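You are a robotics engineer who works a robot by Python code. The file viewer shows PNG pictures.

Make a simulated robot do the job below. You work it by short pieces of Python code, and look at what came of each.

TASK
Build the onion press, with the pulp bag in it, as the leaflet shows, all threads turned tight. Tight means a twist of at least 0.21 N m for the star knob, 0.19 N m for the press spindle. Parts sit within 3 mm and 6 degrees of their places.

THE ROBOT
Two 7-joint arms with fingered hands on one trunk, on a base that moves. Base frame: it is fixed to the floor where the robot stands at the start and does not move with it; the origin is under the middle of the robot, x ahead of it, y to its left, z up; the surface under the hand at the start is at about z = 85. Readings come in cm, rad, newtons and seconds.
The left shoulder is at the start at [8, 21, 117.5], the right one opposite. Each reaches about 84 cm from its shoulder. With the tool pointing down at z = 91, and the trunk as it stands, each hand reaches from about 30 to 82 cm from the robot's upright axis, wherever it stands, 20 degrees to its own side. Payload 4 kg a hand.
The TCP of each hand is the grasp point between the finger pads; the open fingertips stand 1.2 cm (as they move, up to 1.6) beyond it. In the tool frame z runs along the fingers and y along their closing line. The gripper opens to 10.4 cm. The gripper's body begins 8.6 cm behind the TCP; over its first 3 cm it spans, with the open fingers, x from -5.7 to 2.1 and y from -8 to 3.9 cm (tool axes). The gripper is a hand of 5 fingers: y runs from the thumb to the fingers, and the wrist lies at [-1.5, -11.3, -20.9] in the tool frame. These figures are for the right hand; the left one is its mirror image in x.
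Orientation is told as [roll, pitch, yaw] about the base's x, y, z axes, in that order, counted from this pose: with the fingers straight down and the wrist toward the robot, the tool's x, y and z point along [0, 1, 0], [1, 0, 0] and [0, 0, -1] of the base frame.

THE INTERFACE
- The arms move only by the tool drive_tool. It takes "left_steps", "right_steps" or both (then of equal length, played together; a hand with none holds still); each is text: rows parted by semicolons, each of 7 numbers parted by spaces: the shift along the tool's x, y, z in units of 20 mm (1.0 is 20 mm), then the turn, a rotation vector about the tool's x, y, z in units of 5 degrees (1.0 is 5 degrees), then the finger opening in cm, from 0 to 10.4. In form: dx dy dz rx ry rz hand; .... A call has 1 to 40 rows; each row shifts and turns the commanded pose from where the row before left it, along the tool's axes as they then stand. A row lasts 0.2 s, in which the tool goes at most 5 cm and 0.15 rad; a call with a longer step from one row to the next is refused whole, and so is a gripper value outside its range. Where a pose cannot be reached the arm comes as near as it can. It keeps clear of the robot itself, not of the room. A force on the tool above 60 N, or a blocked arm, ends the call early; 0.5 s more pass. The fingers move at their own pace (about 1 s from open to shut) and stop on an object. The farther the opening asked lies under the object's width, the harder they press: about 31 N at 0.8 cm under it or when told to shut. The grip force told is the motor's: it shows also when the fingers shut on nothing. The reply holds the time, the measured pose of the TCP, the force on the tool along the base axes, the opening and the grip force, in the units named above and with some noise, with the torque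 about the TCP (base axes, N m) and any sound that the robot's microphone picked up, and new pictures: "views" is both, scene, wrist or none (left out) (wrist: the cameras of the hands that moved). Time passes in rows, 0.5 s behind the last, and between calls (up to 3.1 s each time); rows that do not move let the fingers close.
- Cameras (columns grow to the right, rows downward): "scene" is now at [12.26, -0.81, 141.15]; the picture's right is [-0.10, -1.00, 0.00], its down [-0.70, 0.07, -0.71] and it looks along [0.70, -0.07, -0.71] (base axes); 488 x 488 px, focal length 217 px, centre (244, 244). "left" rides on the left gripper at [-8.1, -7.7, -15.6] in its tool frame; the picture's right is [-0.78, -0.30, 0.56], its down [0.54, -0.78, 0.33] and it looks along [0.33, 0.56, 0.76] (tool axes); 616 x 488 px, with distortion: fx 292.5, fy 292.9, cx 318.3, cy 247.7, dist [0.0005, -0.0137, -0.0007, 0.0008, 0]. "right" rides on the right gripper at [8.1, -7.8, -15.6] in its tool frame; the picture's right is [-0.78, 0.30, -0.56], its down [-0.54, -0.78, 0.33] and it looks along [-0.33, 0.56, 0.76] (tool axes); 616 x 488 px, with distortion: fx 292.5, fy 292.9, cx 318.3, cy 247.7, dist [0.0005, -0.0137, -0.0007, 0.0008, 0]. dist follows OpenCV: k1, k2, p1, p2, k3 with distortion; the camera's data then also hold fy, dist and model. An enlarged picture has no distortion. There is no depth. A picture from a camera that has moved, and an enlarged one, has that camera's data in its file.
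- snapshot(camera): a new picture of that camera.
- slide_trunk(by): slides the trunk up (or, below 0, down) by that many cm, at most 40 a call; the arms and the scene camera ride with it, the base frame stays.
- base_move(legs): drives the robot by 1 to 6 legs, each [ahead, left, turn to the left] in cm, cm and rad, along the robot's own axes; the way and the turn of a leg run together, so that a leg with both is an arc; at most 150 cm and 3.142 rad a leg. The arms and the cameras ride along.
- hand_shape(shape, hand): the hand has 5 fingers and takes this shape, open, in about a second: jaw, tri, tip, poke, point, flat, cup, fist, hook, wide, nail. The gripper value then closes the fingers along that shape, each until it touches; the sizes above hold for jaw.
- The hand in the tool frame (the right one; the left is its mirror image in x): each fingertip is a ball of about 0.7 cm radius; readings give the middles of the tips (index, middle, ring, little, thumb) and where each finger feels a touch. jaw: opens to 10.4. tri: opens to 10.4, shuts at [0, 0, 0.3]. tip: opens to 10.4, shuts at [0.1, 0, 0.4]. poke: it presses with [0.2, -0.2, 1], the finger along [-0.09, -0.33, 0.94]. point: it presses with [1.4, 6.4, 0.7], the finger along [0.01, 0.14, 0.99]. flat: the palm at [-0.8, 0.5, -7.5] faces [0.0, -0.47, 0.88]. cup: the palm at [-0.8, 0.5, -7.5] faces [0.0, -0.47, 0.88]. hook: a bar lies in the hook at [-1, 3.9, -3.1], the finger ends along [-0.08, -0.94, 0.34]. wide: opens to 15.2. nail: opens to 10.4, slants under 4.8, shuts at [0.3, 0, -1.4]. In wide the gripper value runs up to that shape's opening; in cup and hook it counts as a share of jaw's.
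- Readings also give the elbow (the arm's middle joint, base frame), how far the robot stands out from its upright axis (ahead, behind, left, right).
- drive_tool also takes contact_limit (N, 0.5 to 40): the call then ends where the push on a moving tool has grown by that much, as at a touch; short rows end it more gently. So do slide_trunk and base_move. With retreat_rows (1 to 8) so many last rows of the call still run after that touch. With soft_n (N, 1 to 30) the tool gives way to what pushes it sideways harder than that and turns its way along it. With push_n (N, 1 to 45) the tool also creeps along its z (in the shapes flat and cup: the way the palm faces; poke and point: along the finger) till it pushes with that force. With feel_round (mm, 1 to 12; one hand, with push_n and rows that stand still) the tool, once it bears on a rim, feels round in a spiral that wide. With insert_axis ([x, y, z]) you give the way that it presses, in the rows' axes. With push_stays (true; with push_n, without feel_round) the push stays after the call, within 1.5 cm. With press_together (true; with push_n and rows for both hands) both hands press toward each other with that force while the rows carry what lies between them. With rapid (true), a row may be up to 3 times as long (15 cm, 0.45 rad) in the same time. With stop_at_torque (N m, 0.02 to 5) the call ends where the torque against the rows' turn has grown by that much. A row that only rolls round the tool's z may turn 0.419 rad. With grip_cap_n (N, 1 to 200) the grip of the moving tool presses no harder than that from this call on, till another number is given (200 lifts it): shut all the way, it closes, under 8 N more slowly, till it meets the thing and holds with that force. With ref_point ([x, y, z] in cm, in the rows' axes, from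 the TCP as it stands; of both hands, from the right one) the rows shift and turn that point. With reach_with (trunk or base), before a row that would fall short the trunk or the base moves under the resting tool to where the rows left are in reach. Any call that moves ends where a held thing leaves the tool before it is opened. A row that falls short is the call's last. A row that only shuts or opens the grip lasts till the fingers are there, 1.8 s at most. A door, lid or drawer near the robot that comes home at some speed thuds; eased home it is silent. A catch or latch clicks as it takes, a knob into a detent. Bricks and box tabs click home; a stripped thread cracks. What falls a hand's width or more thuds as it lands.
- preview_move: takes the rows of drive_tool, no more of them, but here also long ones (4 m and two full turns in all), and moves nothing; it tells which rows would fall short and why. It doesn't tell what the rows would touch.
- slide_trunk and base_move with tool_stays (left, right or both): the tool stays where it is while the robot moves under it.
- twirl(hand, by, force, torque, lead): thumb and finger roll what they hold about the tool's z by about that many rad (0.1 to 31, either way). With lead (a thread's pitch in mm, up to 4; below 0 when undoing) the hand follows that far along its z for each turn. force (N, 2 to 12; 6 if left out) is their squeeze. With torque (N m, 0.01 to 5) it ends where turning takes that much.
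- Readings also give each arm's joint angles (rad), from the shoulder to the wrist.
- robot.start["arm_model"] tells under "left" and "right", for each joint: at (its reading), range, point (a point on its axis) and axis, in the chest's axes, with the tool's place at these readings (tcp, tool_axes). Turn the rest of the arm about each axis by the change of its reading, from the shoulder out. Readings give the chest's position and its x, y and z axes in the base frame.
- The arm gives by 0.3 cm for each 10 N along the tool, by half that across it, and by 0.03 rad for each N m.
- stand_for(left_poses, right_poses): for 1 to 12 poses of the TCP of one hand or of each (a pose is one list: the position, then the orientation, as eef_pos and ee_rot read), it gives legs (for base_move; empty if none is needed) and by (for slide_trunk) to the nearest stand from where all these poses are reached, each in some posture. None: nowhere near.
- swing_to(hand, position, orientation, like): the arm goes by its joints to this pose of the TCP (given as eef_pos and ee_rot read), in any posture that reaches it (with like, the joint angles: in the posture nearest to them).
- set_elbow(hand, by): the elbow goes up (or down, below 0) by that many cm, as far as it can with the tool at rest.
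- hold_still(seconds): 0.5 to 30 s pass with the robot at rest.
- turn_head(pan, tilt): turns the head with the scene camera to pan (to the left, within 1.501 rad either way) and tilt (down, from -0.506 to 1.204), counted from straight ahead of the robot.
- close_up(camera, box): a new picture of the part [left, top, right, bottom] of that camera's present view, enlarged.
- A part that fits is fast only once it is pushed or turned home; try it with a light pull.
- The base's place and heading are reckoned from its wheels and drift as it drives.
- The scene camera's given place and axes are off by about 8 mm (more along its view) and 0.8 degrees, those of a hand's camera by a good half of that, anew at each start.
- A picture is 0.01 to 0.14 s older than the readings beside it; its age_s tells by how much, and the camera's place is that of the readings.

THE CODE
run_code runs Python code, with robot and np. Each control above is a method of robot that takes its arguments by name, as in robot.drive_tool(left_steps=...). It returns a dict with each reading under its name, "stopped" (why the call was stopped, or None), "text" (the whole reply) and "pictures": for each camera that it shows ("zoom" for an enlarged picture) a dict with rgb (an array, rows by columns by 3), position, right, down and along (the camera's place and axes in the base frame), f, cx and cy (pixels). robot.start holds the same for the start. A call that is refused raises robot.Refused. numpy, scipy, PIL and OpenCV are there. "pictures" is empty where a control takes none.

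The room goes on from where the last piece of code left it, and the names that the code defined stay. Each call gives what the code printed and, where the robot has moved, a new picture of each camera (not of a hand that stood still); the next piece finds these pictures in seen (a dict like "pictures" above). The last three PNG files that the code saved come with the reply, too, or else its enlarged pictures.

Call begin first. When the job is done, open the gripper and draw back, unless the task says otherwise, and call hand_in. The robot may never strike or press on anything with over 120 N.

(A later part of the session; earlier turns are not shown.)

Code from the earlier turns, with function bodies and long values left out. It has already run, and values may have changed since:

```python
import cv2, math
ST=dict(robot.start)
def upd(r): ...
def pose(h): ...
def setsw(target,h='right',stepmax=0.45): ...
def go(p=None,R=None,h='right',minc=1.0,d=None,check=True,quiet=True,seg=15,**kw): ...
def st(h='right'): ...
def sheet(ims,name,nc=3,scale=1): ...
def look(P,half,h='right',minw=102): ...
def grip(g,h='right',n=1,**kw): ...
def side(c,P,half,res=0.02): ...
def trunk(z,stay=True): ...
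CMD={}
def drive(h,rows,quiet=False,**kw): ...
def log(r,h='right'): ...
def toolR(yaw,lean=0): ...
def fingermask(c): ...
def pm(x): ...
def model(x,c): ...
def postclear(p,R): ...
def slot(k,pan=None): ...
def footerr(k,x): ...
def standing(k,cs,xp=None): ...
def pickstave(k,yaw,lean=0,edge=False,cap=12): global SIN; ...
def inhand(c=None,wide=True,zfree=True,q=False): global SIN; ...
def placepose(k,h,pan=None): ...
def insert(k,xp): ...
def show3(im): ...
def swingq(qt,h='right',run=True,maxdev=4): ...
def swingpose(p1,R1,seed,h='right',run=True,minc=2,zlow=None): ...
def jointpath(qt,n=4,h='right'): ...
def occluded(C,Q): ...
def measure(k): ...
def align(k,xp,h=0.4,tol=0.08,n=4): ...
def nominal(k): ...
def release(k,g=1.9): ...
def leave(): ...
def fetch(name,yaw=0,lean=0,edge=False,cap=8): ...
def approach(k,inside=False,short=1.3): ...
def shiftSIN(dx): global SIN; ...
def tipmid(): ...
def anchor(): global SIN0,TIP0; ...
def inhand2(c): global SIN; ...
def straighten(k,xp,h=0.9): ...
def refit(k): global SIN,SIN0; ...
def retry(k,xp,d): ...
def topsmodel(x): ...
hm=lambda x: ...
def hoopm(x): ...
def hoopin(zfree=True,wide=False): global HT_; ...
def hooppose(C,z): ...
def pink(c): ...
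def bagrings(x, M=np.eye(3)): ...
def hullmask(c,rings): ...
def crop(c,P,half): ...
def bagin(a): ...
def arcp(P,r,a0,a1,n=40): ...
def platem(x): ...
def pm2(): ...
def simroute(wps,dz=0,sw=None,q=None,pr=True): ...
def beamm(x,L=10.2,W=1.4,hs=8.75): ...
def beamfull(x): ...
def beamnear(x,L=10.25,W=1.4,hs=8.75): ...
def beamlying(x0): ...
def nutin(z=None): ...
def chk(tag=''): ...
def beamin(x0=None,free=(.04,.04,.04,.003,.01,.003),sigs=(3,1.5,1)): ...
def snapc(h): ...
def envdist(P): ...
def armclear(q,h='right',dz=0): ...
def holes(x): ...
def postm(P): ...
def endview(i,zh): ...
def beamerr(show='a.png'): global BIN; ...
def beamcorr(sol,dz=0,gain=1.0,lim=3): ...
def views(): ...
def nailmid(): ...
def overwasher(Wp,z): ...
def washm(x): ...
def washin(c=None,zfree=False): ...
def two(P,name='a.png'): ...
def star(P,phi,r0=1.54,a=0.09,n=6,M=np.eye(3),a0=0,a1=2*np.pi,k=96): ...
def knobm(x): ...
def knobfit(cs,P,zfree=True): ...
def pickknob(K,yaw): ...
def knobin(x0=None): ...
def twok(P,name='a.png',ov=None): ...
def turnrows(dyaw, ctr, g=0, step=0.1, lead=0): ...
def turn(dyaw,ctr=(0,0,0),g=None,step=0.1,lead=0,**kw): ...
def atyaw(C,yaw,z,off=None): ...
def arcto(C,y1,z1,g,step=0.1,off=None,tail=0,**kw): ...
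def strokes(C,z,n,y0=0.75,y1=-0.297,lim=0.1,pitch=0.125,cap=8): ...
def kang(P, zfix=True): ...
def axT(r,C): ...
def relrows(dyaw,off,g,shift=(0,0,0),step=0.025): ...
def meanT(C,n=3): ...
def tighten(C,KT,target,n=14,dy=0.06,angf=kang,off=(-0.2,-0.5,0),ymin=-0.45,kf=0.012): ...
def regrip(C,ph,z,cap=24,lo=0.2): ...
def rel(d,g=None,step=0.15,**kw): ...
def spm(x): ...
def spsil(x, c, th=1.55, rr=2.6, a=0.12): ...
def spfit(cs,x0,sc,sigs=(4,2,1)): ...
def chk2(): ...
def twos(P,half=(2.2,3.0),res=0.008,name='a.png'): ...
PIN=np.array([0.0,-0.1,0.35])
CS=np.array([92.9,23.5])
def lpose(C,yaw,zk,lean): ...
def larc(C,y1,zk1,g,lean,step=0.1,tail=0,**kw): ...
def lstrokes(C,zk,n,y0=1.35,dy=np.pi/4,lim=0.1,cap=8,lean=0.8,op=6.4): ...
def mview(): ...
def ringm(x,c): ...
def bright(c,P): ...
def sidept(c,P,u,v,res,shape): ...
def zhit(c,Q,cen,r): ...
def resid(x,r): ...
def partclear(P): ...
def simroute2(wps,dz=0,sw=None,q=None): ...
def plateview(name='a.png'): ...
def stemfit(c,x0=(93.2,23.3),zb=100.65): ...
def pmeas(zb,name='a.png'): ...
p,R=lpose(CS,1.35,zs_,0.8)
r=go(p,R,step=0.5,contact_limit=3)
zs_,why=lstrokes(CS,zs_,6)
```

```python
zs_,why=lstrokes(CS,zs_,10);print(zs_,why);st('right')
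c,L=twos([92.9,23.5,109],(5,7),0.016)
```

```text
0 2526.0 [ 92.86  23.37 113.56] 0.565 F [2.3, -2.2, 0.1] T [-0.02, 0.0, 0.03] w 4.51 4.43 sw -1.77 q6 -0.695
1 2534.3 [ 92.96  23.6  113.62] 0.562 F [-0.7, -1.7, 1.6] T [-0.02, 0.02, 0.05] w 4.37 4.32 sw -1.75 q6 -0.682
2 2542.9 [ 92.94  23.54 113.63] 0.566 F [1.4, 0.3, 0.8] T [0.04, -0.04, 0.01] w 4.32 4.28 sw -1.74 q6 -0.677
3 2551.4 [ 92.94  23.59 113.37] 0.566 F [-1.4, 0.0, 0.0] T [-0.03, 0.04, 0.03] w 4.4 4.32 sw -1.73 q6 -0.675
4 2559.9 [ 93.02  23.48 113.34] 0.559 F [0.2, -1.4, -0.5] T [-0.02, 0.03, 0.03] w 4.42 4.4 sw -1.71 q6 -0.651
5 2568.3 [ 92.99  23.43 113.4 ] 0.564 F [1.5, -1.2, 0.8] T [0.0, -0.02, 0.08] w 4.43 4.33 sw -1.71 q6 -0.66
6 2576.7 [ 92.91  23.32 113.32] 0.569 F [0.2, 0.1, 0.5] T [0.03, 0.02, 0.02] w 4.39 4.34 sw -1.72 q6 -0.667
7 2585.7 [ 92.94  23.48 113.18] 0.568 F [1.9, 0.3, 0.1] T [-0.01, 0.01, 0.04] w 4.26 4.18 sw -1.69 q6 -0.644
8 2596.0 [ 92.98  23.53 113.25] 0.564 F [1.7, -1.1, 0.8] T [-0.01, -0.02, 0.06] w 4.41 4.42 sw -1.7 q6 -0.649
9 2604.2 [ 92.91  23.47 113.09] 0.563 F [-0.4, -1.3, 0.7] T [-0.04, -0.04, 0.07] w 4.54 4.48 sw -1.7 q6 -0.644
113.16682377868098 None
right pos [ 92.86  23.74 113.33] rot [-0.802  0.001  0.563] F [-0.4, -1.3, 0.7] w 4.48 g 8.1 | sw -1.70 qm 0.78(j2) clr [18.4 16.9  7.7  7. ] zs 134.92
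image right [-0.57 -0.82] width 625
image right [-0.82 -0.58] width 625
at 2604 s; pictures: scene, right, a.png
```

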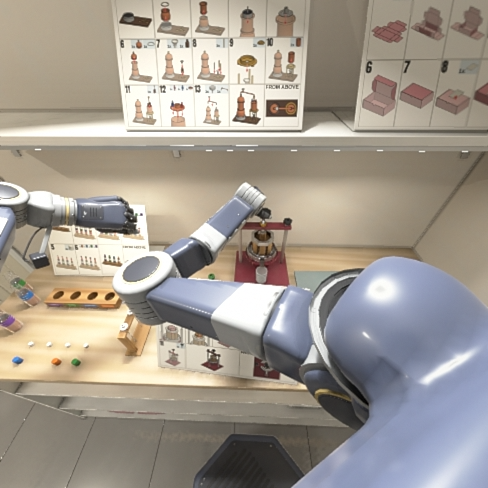

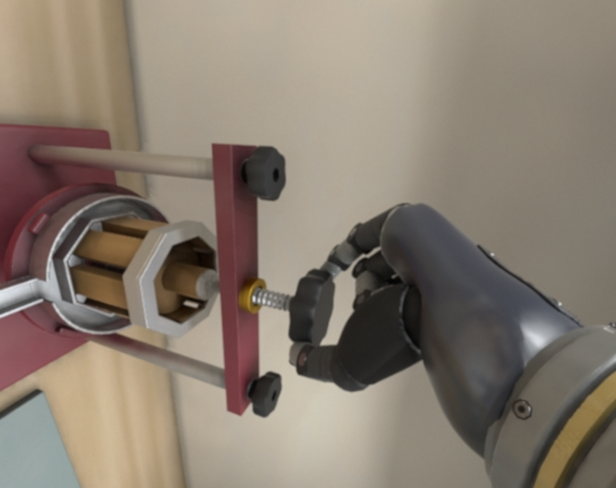

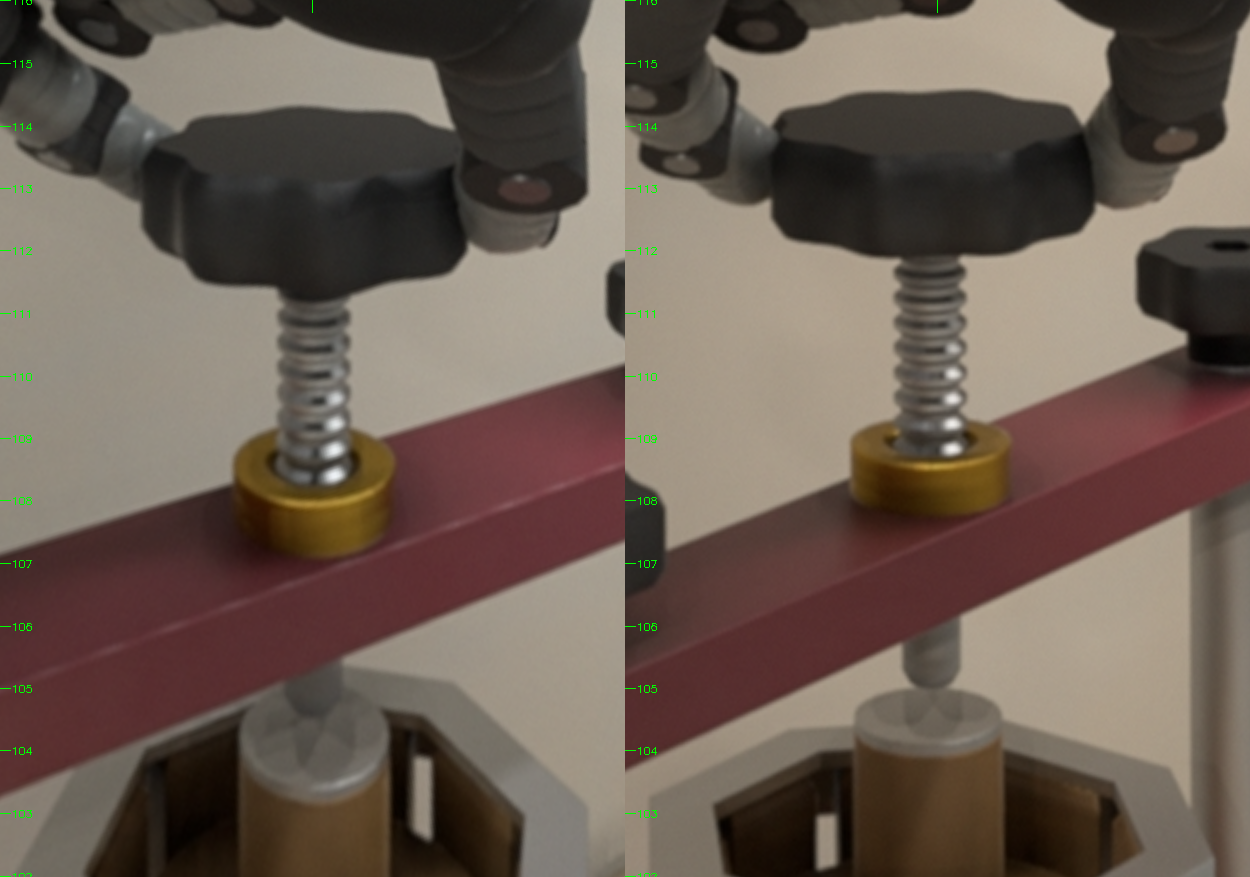

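```python
zs_,why=lstrokes(CS,zs_,8);print(zs_,why);st('right')
c,L=twos([92.9,23.5,104.5],(2.5,2.5),0.007)
```

```text
0 2612.2 [ 92.91  23.49 113.12] 0.563 F [0.5, -0.9, 0.1] T [0.03, -0.03, 0.04] w 4.56 4.46 sw -1.68 q6 -0.637
1 2621.2 [ 92.88  23.49 113.21] 0.562 F [-1.4, 0.1, -0.2] T [0.0, 0.06, 0.04] w 4.51 4.46 sw -1.68 q6 -0.634
2 2629.9 [ 92.98  23.66 113.1 ] 0.567 F [3.2, -1.4, -0.2] T [0.0, -0.02, 0.05] w 4.48 4.4 sw -1.68 q6 -0.635
3 2638.2 [ 92.91  23.5  113.08] 0.566 F [-1.3, -1.3, 0.9] T [0.02, 0.02, 0.03] w 4.49 4.47 sw -1.66 q6 -0.634
4 2646.4 [ 92.88  23.55 112.89] 0.564 F [2.1, -2.5, 1.0] T [-0.03, 0.01, 0.02] w 4.36 4.34 sw -1.67 q6 -0.614
5 2654.5 [ 92.96  23.43 112.82] 0.568 F [0.0, 0.0, 0.1] T [0.02, 0.0, 0.06] w 4.36 4.41 sw -1.66 q6 -0.632
6 2663.2 [ 92.89  23.39 112.71] 0.567 F [0.4, -1.7, 0.2] T [-0.01, 0.0, 0.07] w 4.43 4.49 sw -1.66 q6 -0.623
7 2672.0 [ 93.04  23.47 112.75] 0.567 F [0.8, -4.4, -0.3] T [0.01, -0.03, 0.03] w 4.41 4.4 sw -1.64 q6 -0.618
112.766823778681 None
right pos [ 92.99  23.73 113.  ] rot [-0.794 -0.003  0.567] F [0.8, -4.4, -0.3] w 4.4 g 8.0 | sw -1.64 qm 0.75(j2) clr [18.8 17.3  7.8  6.6] zs 134.82
image right [-0.56 -0.83] width 715
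image right [-0.82 -0.58] width 715
at 2672 s; pictures: scene, right, a.png
```

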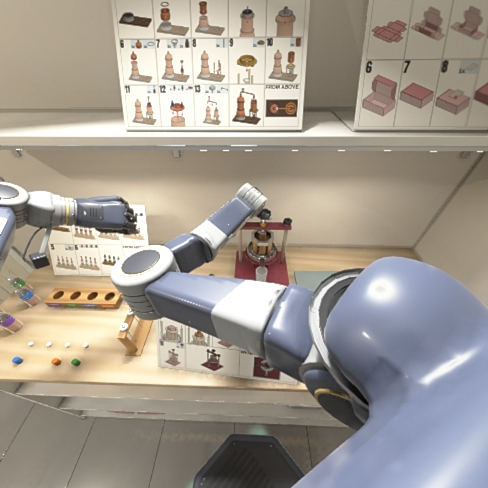

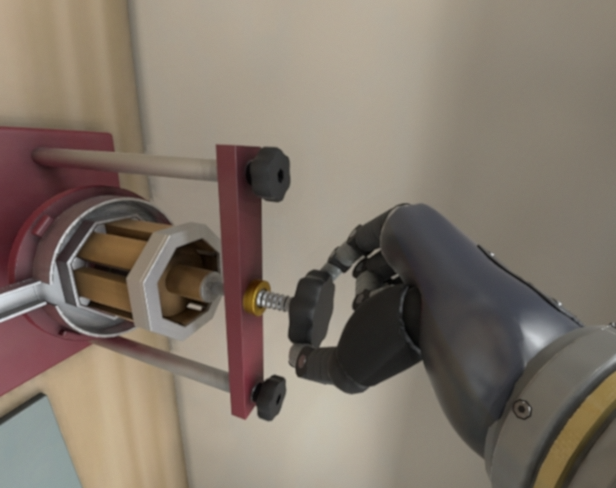

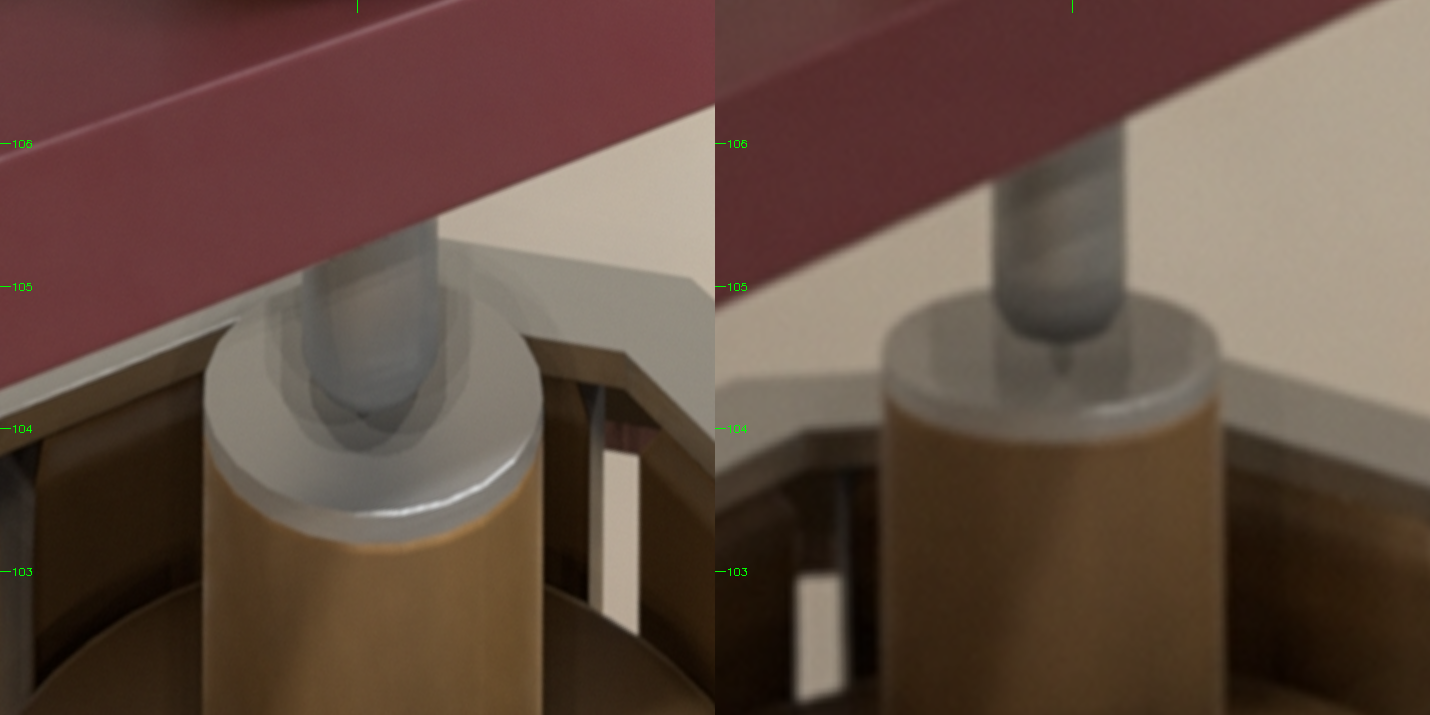

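```python
for k in range(3):
    zs_,why=lstrokes(CS,zs_,1);T,F,r=meanT(np.r_[CS,zs_]);print(zs_,why,'T',round(T,3),np.round(F,1))
    if why or T>0.08: break
c,L=twos([92.9,23.5,104.5],(2.5,2.5),0.007)
```

```text
0 2681.9 [ 92.96  23.57 112.8 ] 0.565 F [1.7, 0.9, 0.0] T [0.0, 0.03, 0.04] w 4.47 4.38 sw -1.64 q6 -0.604
112.716823778681 None T 0.041 [1.9 1.1 0.6]
0 2697.0 [ 93.03  23.53 112.52] 0.565 F [-0.3, -1.5, 0.9] T [-0.02, 0.06, 0.04] w 4.38 4.39 sw -1.65 q6 -0.614
112.666823778681 None T 0.038 [ 0.  -1.9  0.9]
  >> stopped in row 12 (right hand): the torque grew by the amount asked; the commanded pose is now the measured one
0 2706.9 [ 92.91  23.41 112.59] 0.617 F [-1.0, 0.2, -0.2] T [0.01, 0.0, 0.08] w 4.46 4.49 sw -1.68 q6 -0.667
112.61682377868101 stopped in row 12 (right hand): the torque grew by the amount asked; the commanded pose is now the measured one T 0.072 [-0.7 -1.4  0.1]
image right [-0.52 -0.85] width 715
image right [-0.82 -0.58] width 715
at 2708 s; pictures: scene, a.png
```

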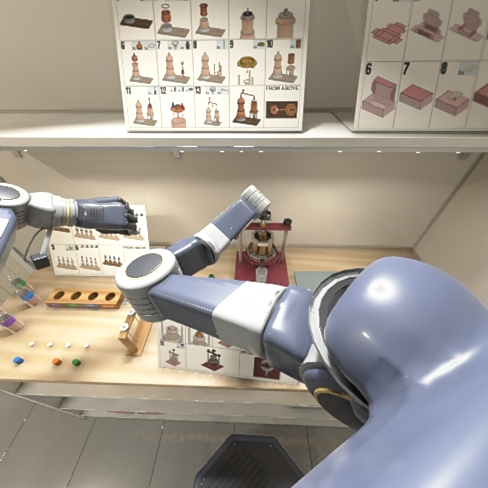

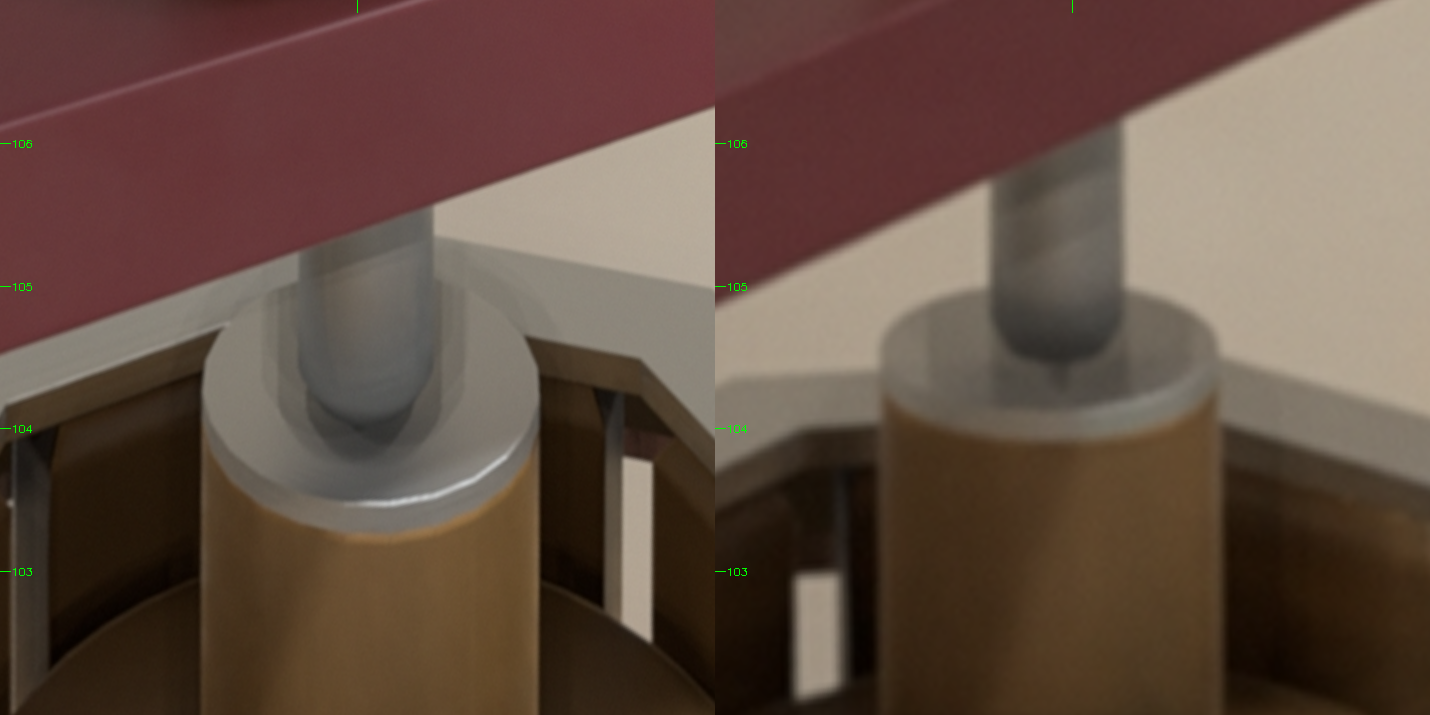

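```python
grip(6.4,quiet=True)
r=larc(CS,1.39,zs_,6.4,0.8,0.13,tail=1);log(r)
Cs=np.r_[CS,zs_]
T0,F0,r=meanT(Cs,4);print('free',round(T0,3),F0)
r=grip(0,n=2,grip_cap_n=8,quiet=True);log(r)
r=grip(0,n=2,grip_cap_n=20,quiet=True);log(r)
T,F,r=meanT(Cs,3);print('gripped',round(T,3),F)
out=tighten(Cs,None,0.17,n=13,dy=0.06,angf=None,off=PIN,ymin=0.5)
c,L=twos([92.9,23.5,109],(5,7),0.016)
```

```text
z [92.74, 23.64, 112.93] F [0.1, -0.6, 1.5] T [0.02, 0.01, -0.01] w 6.32 g 0.0 [[-0.01, 3.97, 0.33], [-0.8, -0.41, -4.71], [-2.43, -0.76, -5.48], [-3.56, -0.77, -6.15], [-0.03, -4.03, 0.34]] [] 
free 0.011 [ 0.5   -0.025 -0.275]
 z [92.7, 23.79, 112.91] F [0.5, 0.7, 0.6] T [-0.01, -0.01, -0.04] w 4.43 g 8.2 [[0.06, 2.67, 0.35], [-0.85, -0.44, -5.4], [-2.45, -0.69, -6.16], [-3.64, -0.6, -6.69], [0.01, -3.29, 0.38]] ['[[0.03, 2.22, 0.33], -, -, -, [-0.06, -2.78, 0.2]]'] 
 z [92.72, 23.76, 112.94] F [0.5, -0.3, 0.7] T [0.08, -0.01, -0.01] w 4.2 g 19.9 [[0.07, 2.75, 0.37], [-0.8, -0.33, -5.78], [-2.5, -0.56, -6.5], [-3.68, -0.61, -6.95], [0.01, -3.17, 0.27]] ['[[0.07, 2.31, 0.45], -, -, -, [-0.05, -2.66, 0.28]]'] 
gripped 0.038 [ 1.233 -0.367  1.6  ]
yaw 1.332 knob 0.000 (0.00) T 0.187 [ 1.2 -1.8  0.5] [92.69, 23.78, 112.9] w 4.02 g 19.9 
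image right [ 0.17 -0.99] width 625
image right [-0.82 -0.58] width 625
at 2721 s; pictures: scene, right, a.png
```

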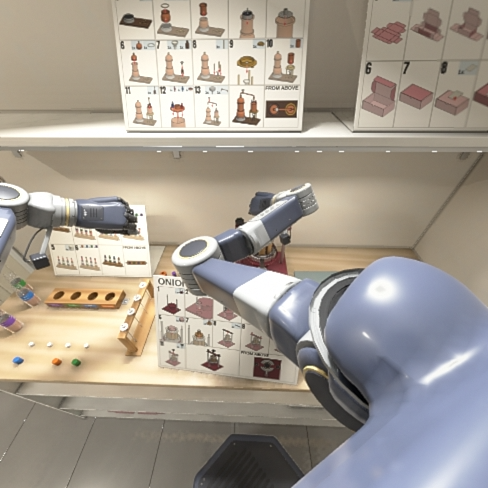

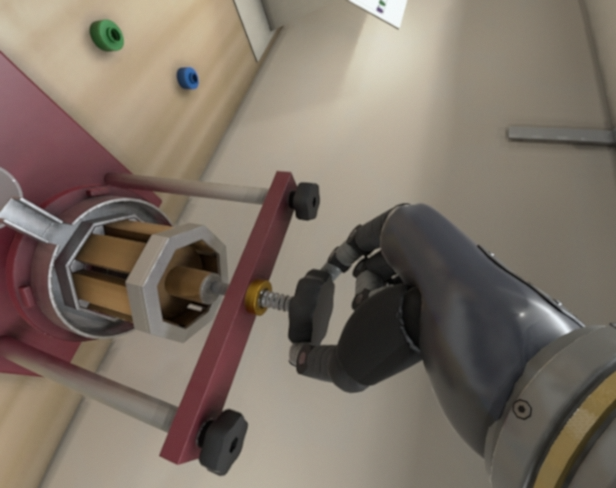

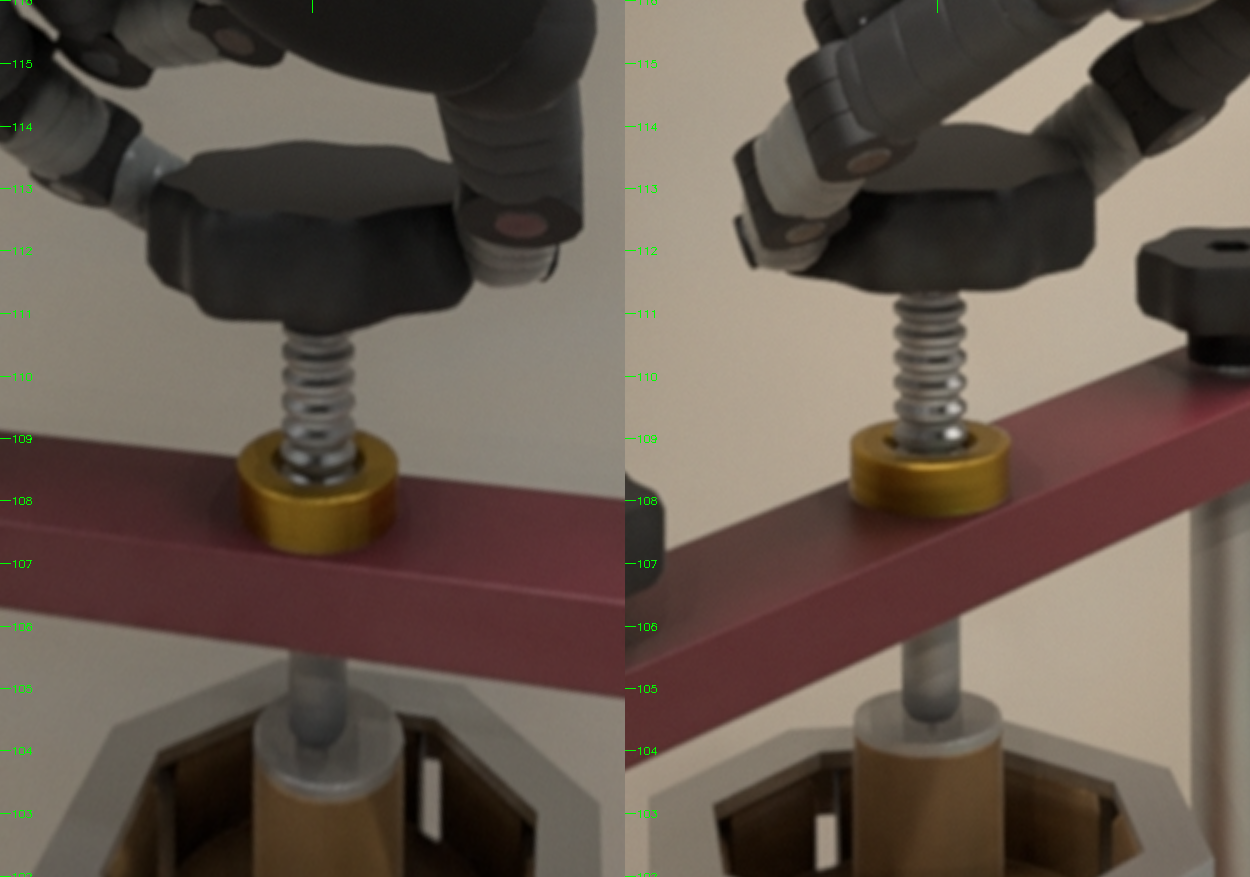

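```python
def sprof(ret_im=False):
    P=[92.9,23.5,112.3];L=look(P,3.2,'left');a=side(L,P,(3.0,1.6),0.008)
    return a
SP=[sprof()]
def step1(dy=0.04):
    o=tighten(Cs,None,9,n=1,dy=dy,angf=None,off=PIN,ymin=0.5);SP.append(sprof());return o[0]
T,F,r=meanT(Cs,4);print('now',round(T,3),np.round(F,1))
for k in range(3):
    T=step1()
    if T>0.27: break
sheet(SP,'a.png',2)
```

```text
now 0.205 [ 0.2 -1.6 -0. ]
yaw 1.295 knob 0.000 (0.00) T 0.224 [ 0.9 -1.9  0.6] [92.71, 23.78, 112.91] w 3.99 g 19.5 
yaw 1.256 knob 0.000 (0.00) T 0.256 [-1.5 -0.4 -3.7] [92.77, 23.62, 112.95] w 4.03 g 19.9 
yaw 1.216 knob 0.000 (0.00) T 0.282 [-0.1  1.1 -2.4] [92.72, 23.71, 112.91] w 4.03 g 20.3
at 2732 s; pictures: scene, right, a.png
```

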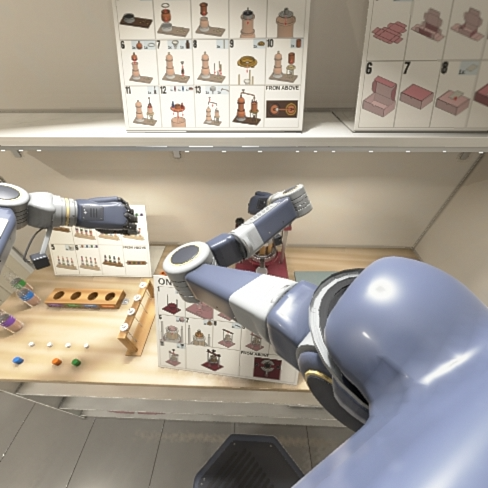

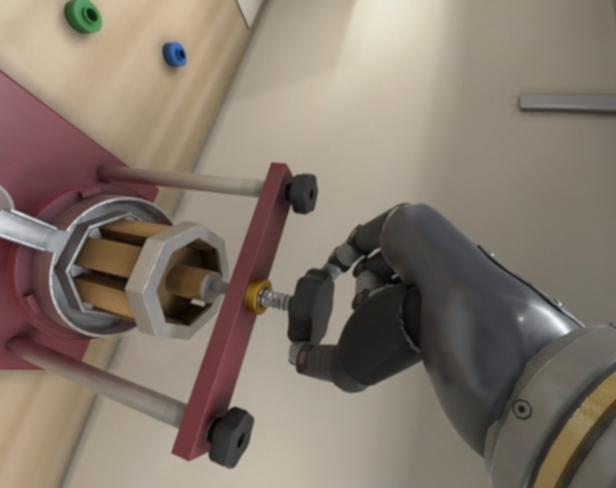

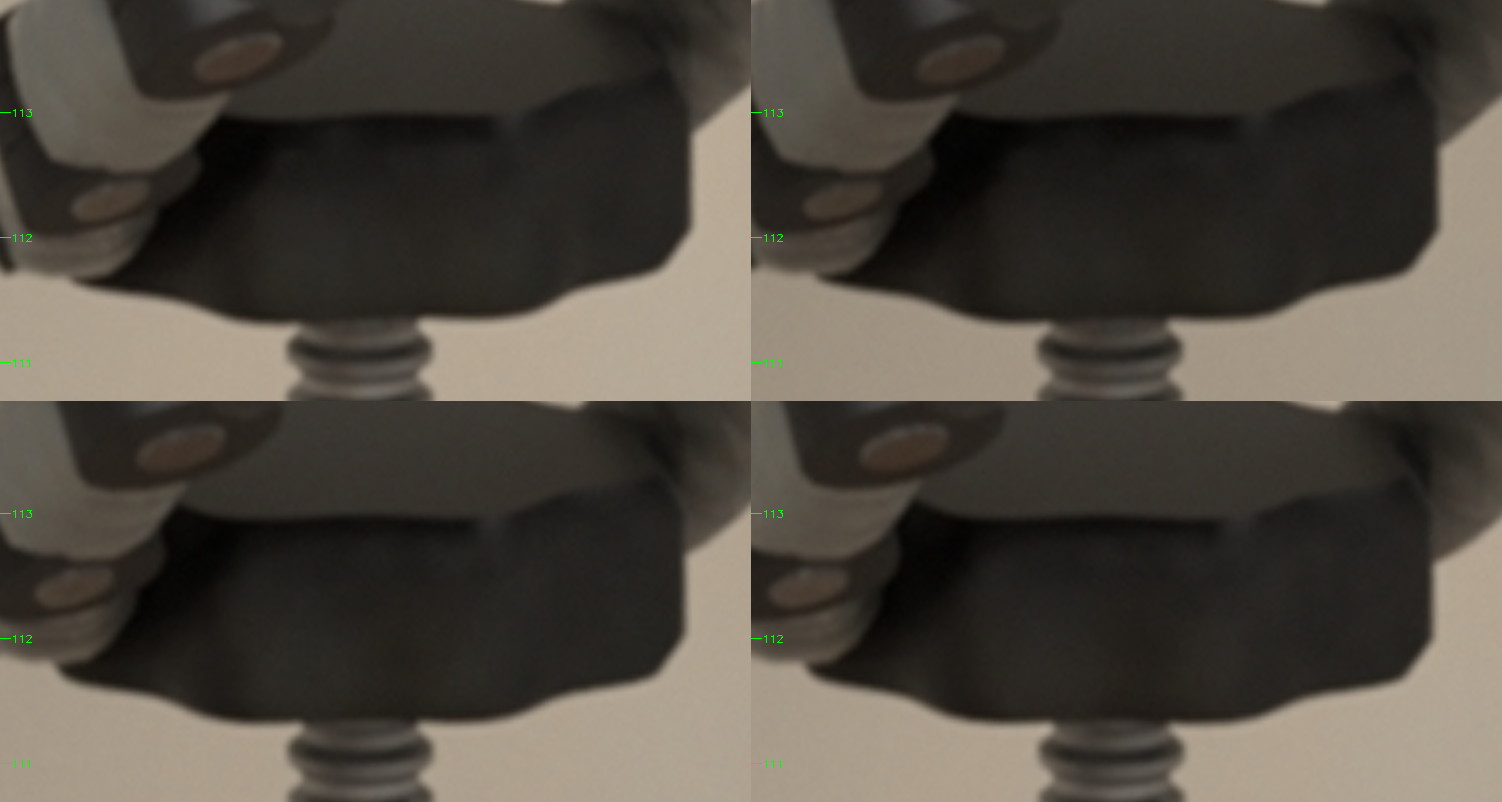

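```python
T,F,r=meanT(Cs,6);print('now',round(T,3),np.round(F,1))
if T<0.29:
    T=step1(0.02);T,F,r=meanT(Cs,6);print('after',round(T,3),np.round(F,1))
# ease the wind-up out of the fingers before opening
r=drive('right',relrows(0.03,PIN,0),quiet=True);T,F,r=meanT(Cs,3);print('eased',round(T,3),np.round(F,1))
r=grip(0,n=2,grip_cap_n=8,quiet=True)
r=grip(6.6,n=2,quiet=True);log(r);CMD.pop('right',None)
T,F,r=meanT(Cs,4);print('free',round(T,3),np.round(F,1))
SP.append(sprof());sheet(SP[-4:],'a.png',2)
```

```text
now 0.258 [-0.9  1.3 -2.8]
yaw 1.198 knob 0.000 (0.00) T 0.302 [-0.4 -0.7  0.2] [92.76, 23.59, 112.96] w 4.03 g 19.9 
after 0.275 [-0.2  0.1  0.2]
eased 0.144 [-0.7  0.1  0. ]
 z [92.78, 23.77, 112.89] F [0.0, 0.1, -0.6] T [-0.04, 0.0, 0.05] w 6.6 g 0.0 [[0.0, 4.05, 0.43], [-0.83, -0.56, -4.68], [-2.51, -0.75, -5.68], [-3.75, -0.74, -6.37], [0.01, -4.09, 0.33]] [] 
free -0.001 [-0.6  0.2 -0.2]
at 2748 s; pictures: scene, right, a.png
```

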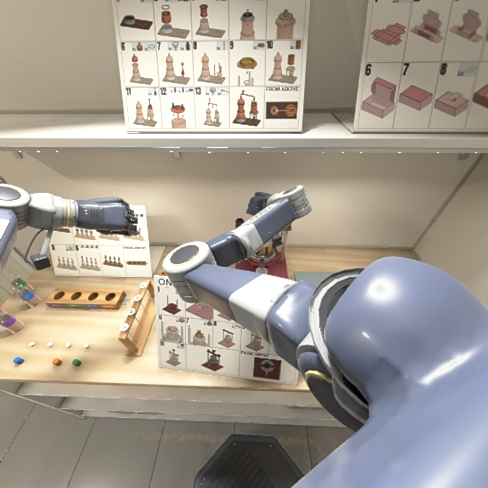

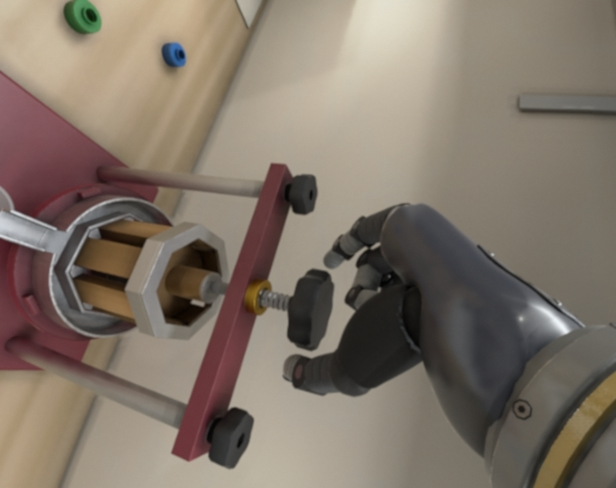

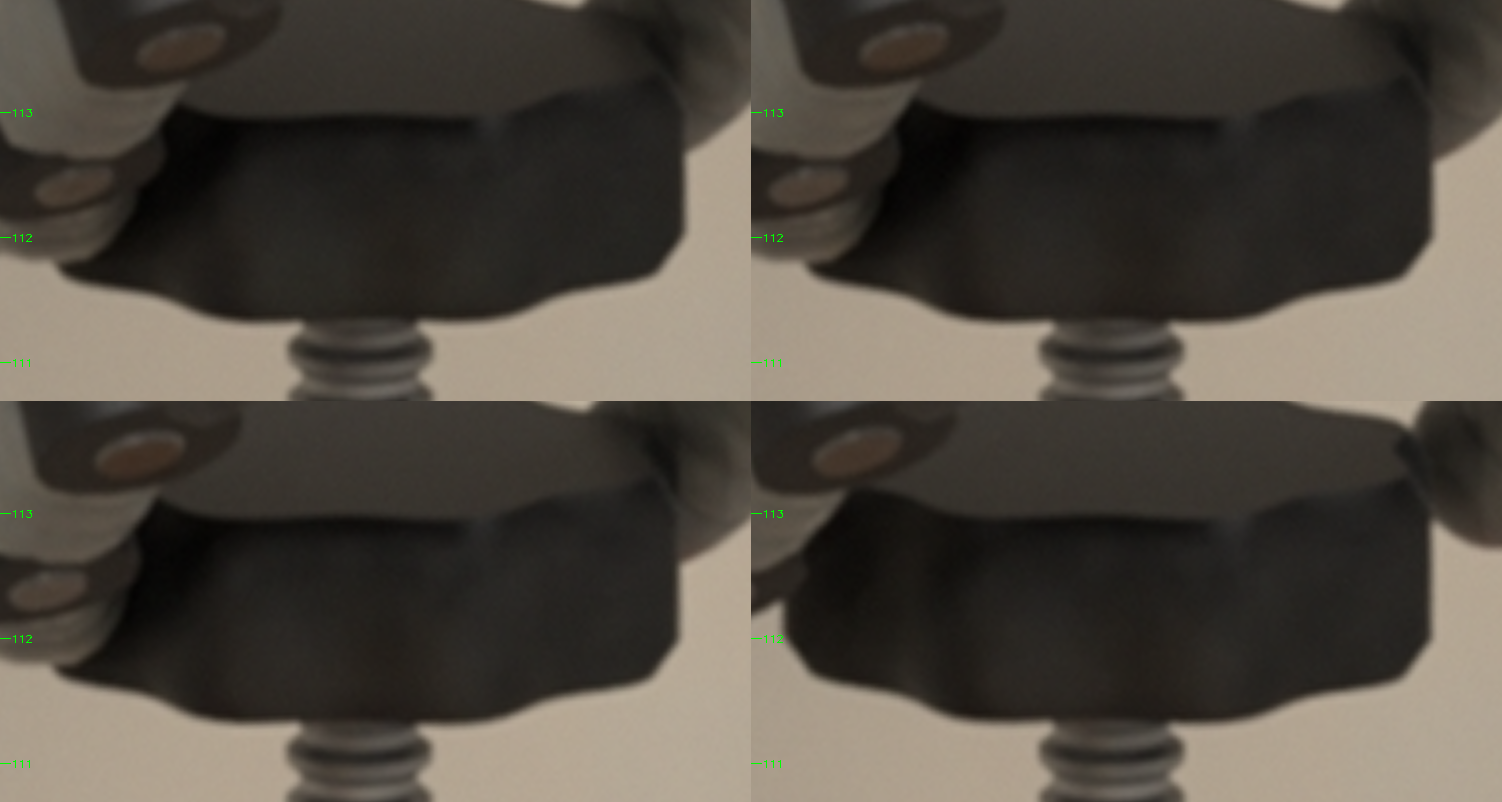

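```python
p,R=pose('right')
r=go(d=[0,0,3.5],step=0.6,contact_limit=3);log(r)
r=go([84,23,117],toolR(1.2,0.8));st('right')
r=go([84,23,113],toolR(1.2,0.8));st('right')
V1=mview()
c,L=twos([92.9,23.5,104.5],(2.5,2.5),0.007,'a.png')
sheet([cv2.resize(v['rgb'],None,fx=1.2,fy=1.2,interpolation=cv2.INTER_CUBIC) for v in V1],'b.png',2)
```

```text
z [92.71, 23.64, 116.51] F [0.3, 0.4, -0.4] T [-0.02, -0.01, -0.02] w 6.6 g 0.1 [[0.0, 4.05, 0.43], [-0.83, -0.56, -4.68], [-2.43, -0.61, -5.63], [-3.59, -0.78, -6.16], [0.01, -4.09, 0.33]] [] 
right pos [ 83.96  22.85 117.03] rot [-0.802 -0.002  1.199] F [0.4, -0.6, -0.1] w 6.6 g 0.1 | sw -1.84 qm 0.43(j6) clr [14.8 13.3 12.7  8.1] zs 135.27
right pos [ 83.92  23.06 112.84] rot [-0.799 -0.002  1.199] F [-0.1, -0.1, 0.2] w 6.6 g 0.0 | sw -1.85 qm 0.49(j6) clr [13.8 12.3 11.7  4.1] zs 135.25
right pos [ 83.88  23.08 112.83] rot [-0.799 -0.002  1.199] F [1.3, 0.3, 0.2] w 6.6 g 0.0 | sw -1.85 qm 0.49(j6) clr [13.9 12.4 11.7  4.1] zs 135.25
image right [ 0.05 -1.  ] width 715
image right [-0.82 -0.58] width 715
at 2753 s; pictures: scene, right, a.png, b.png
```

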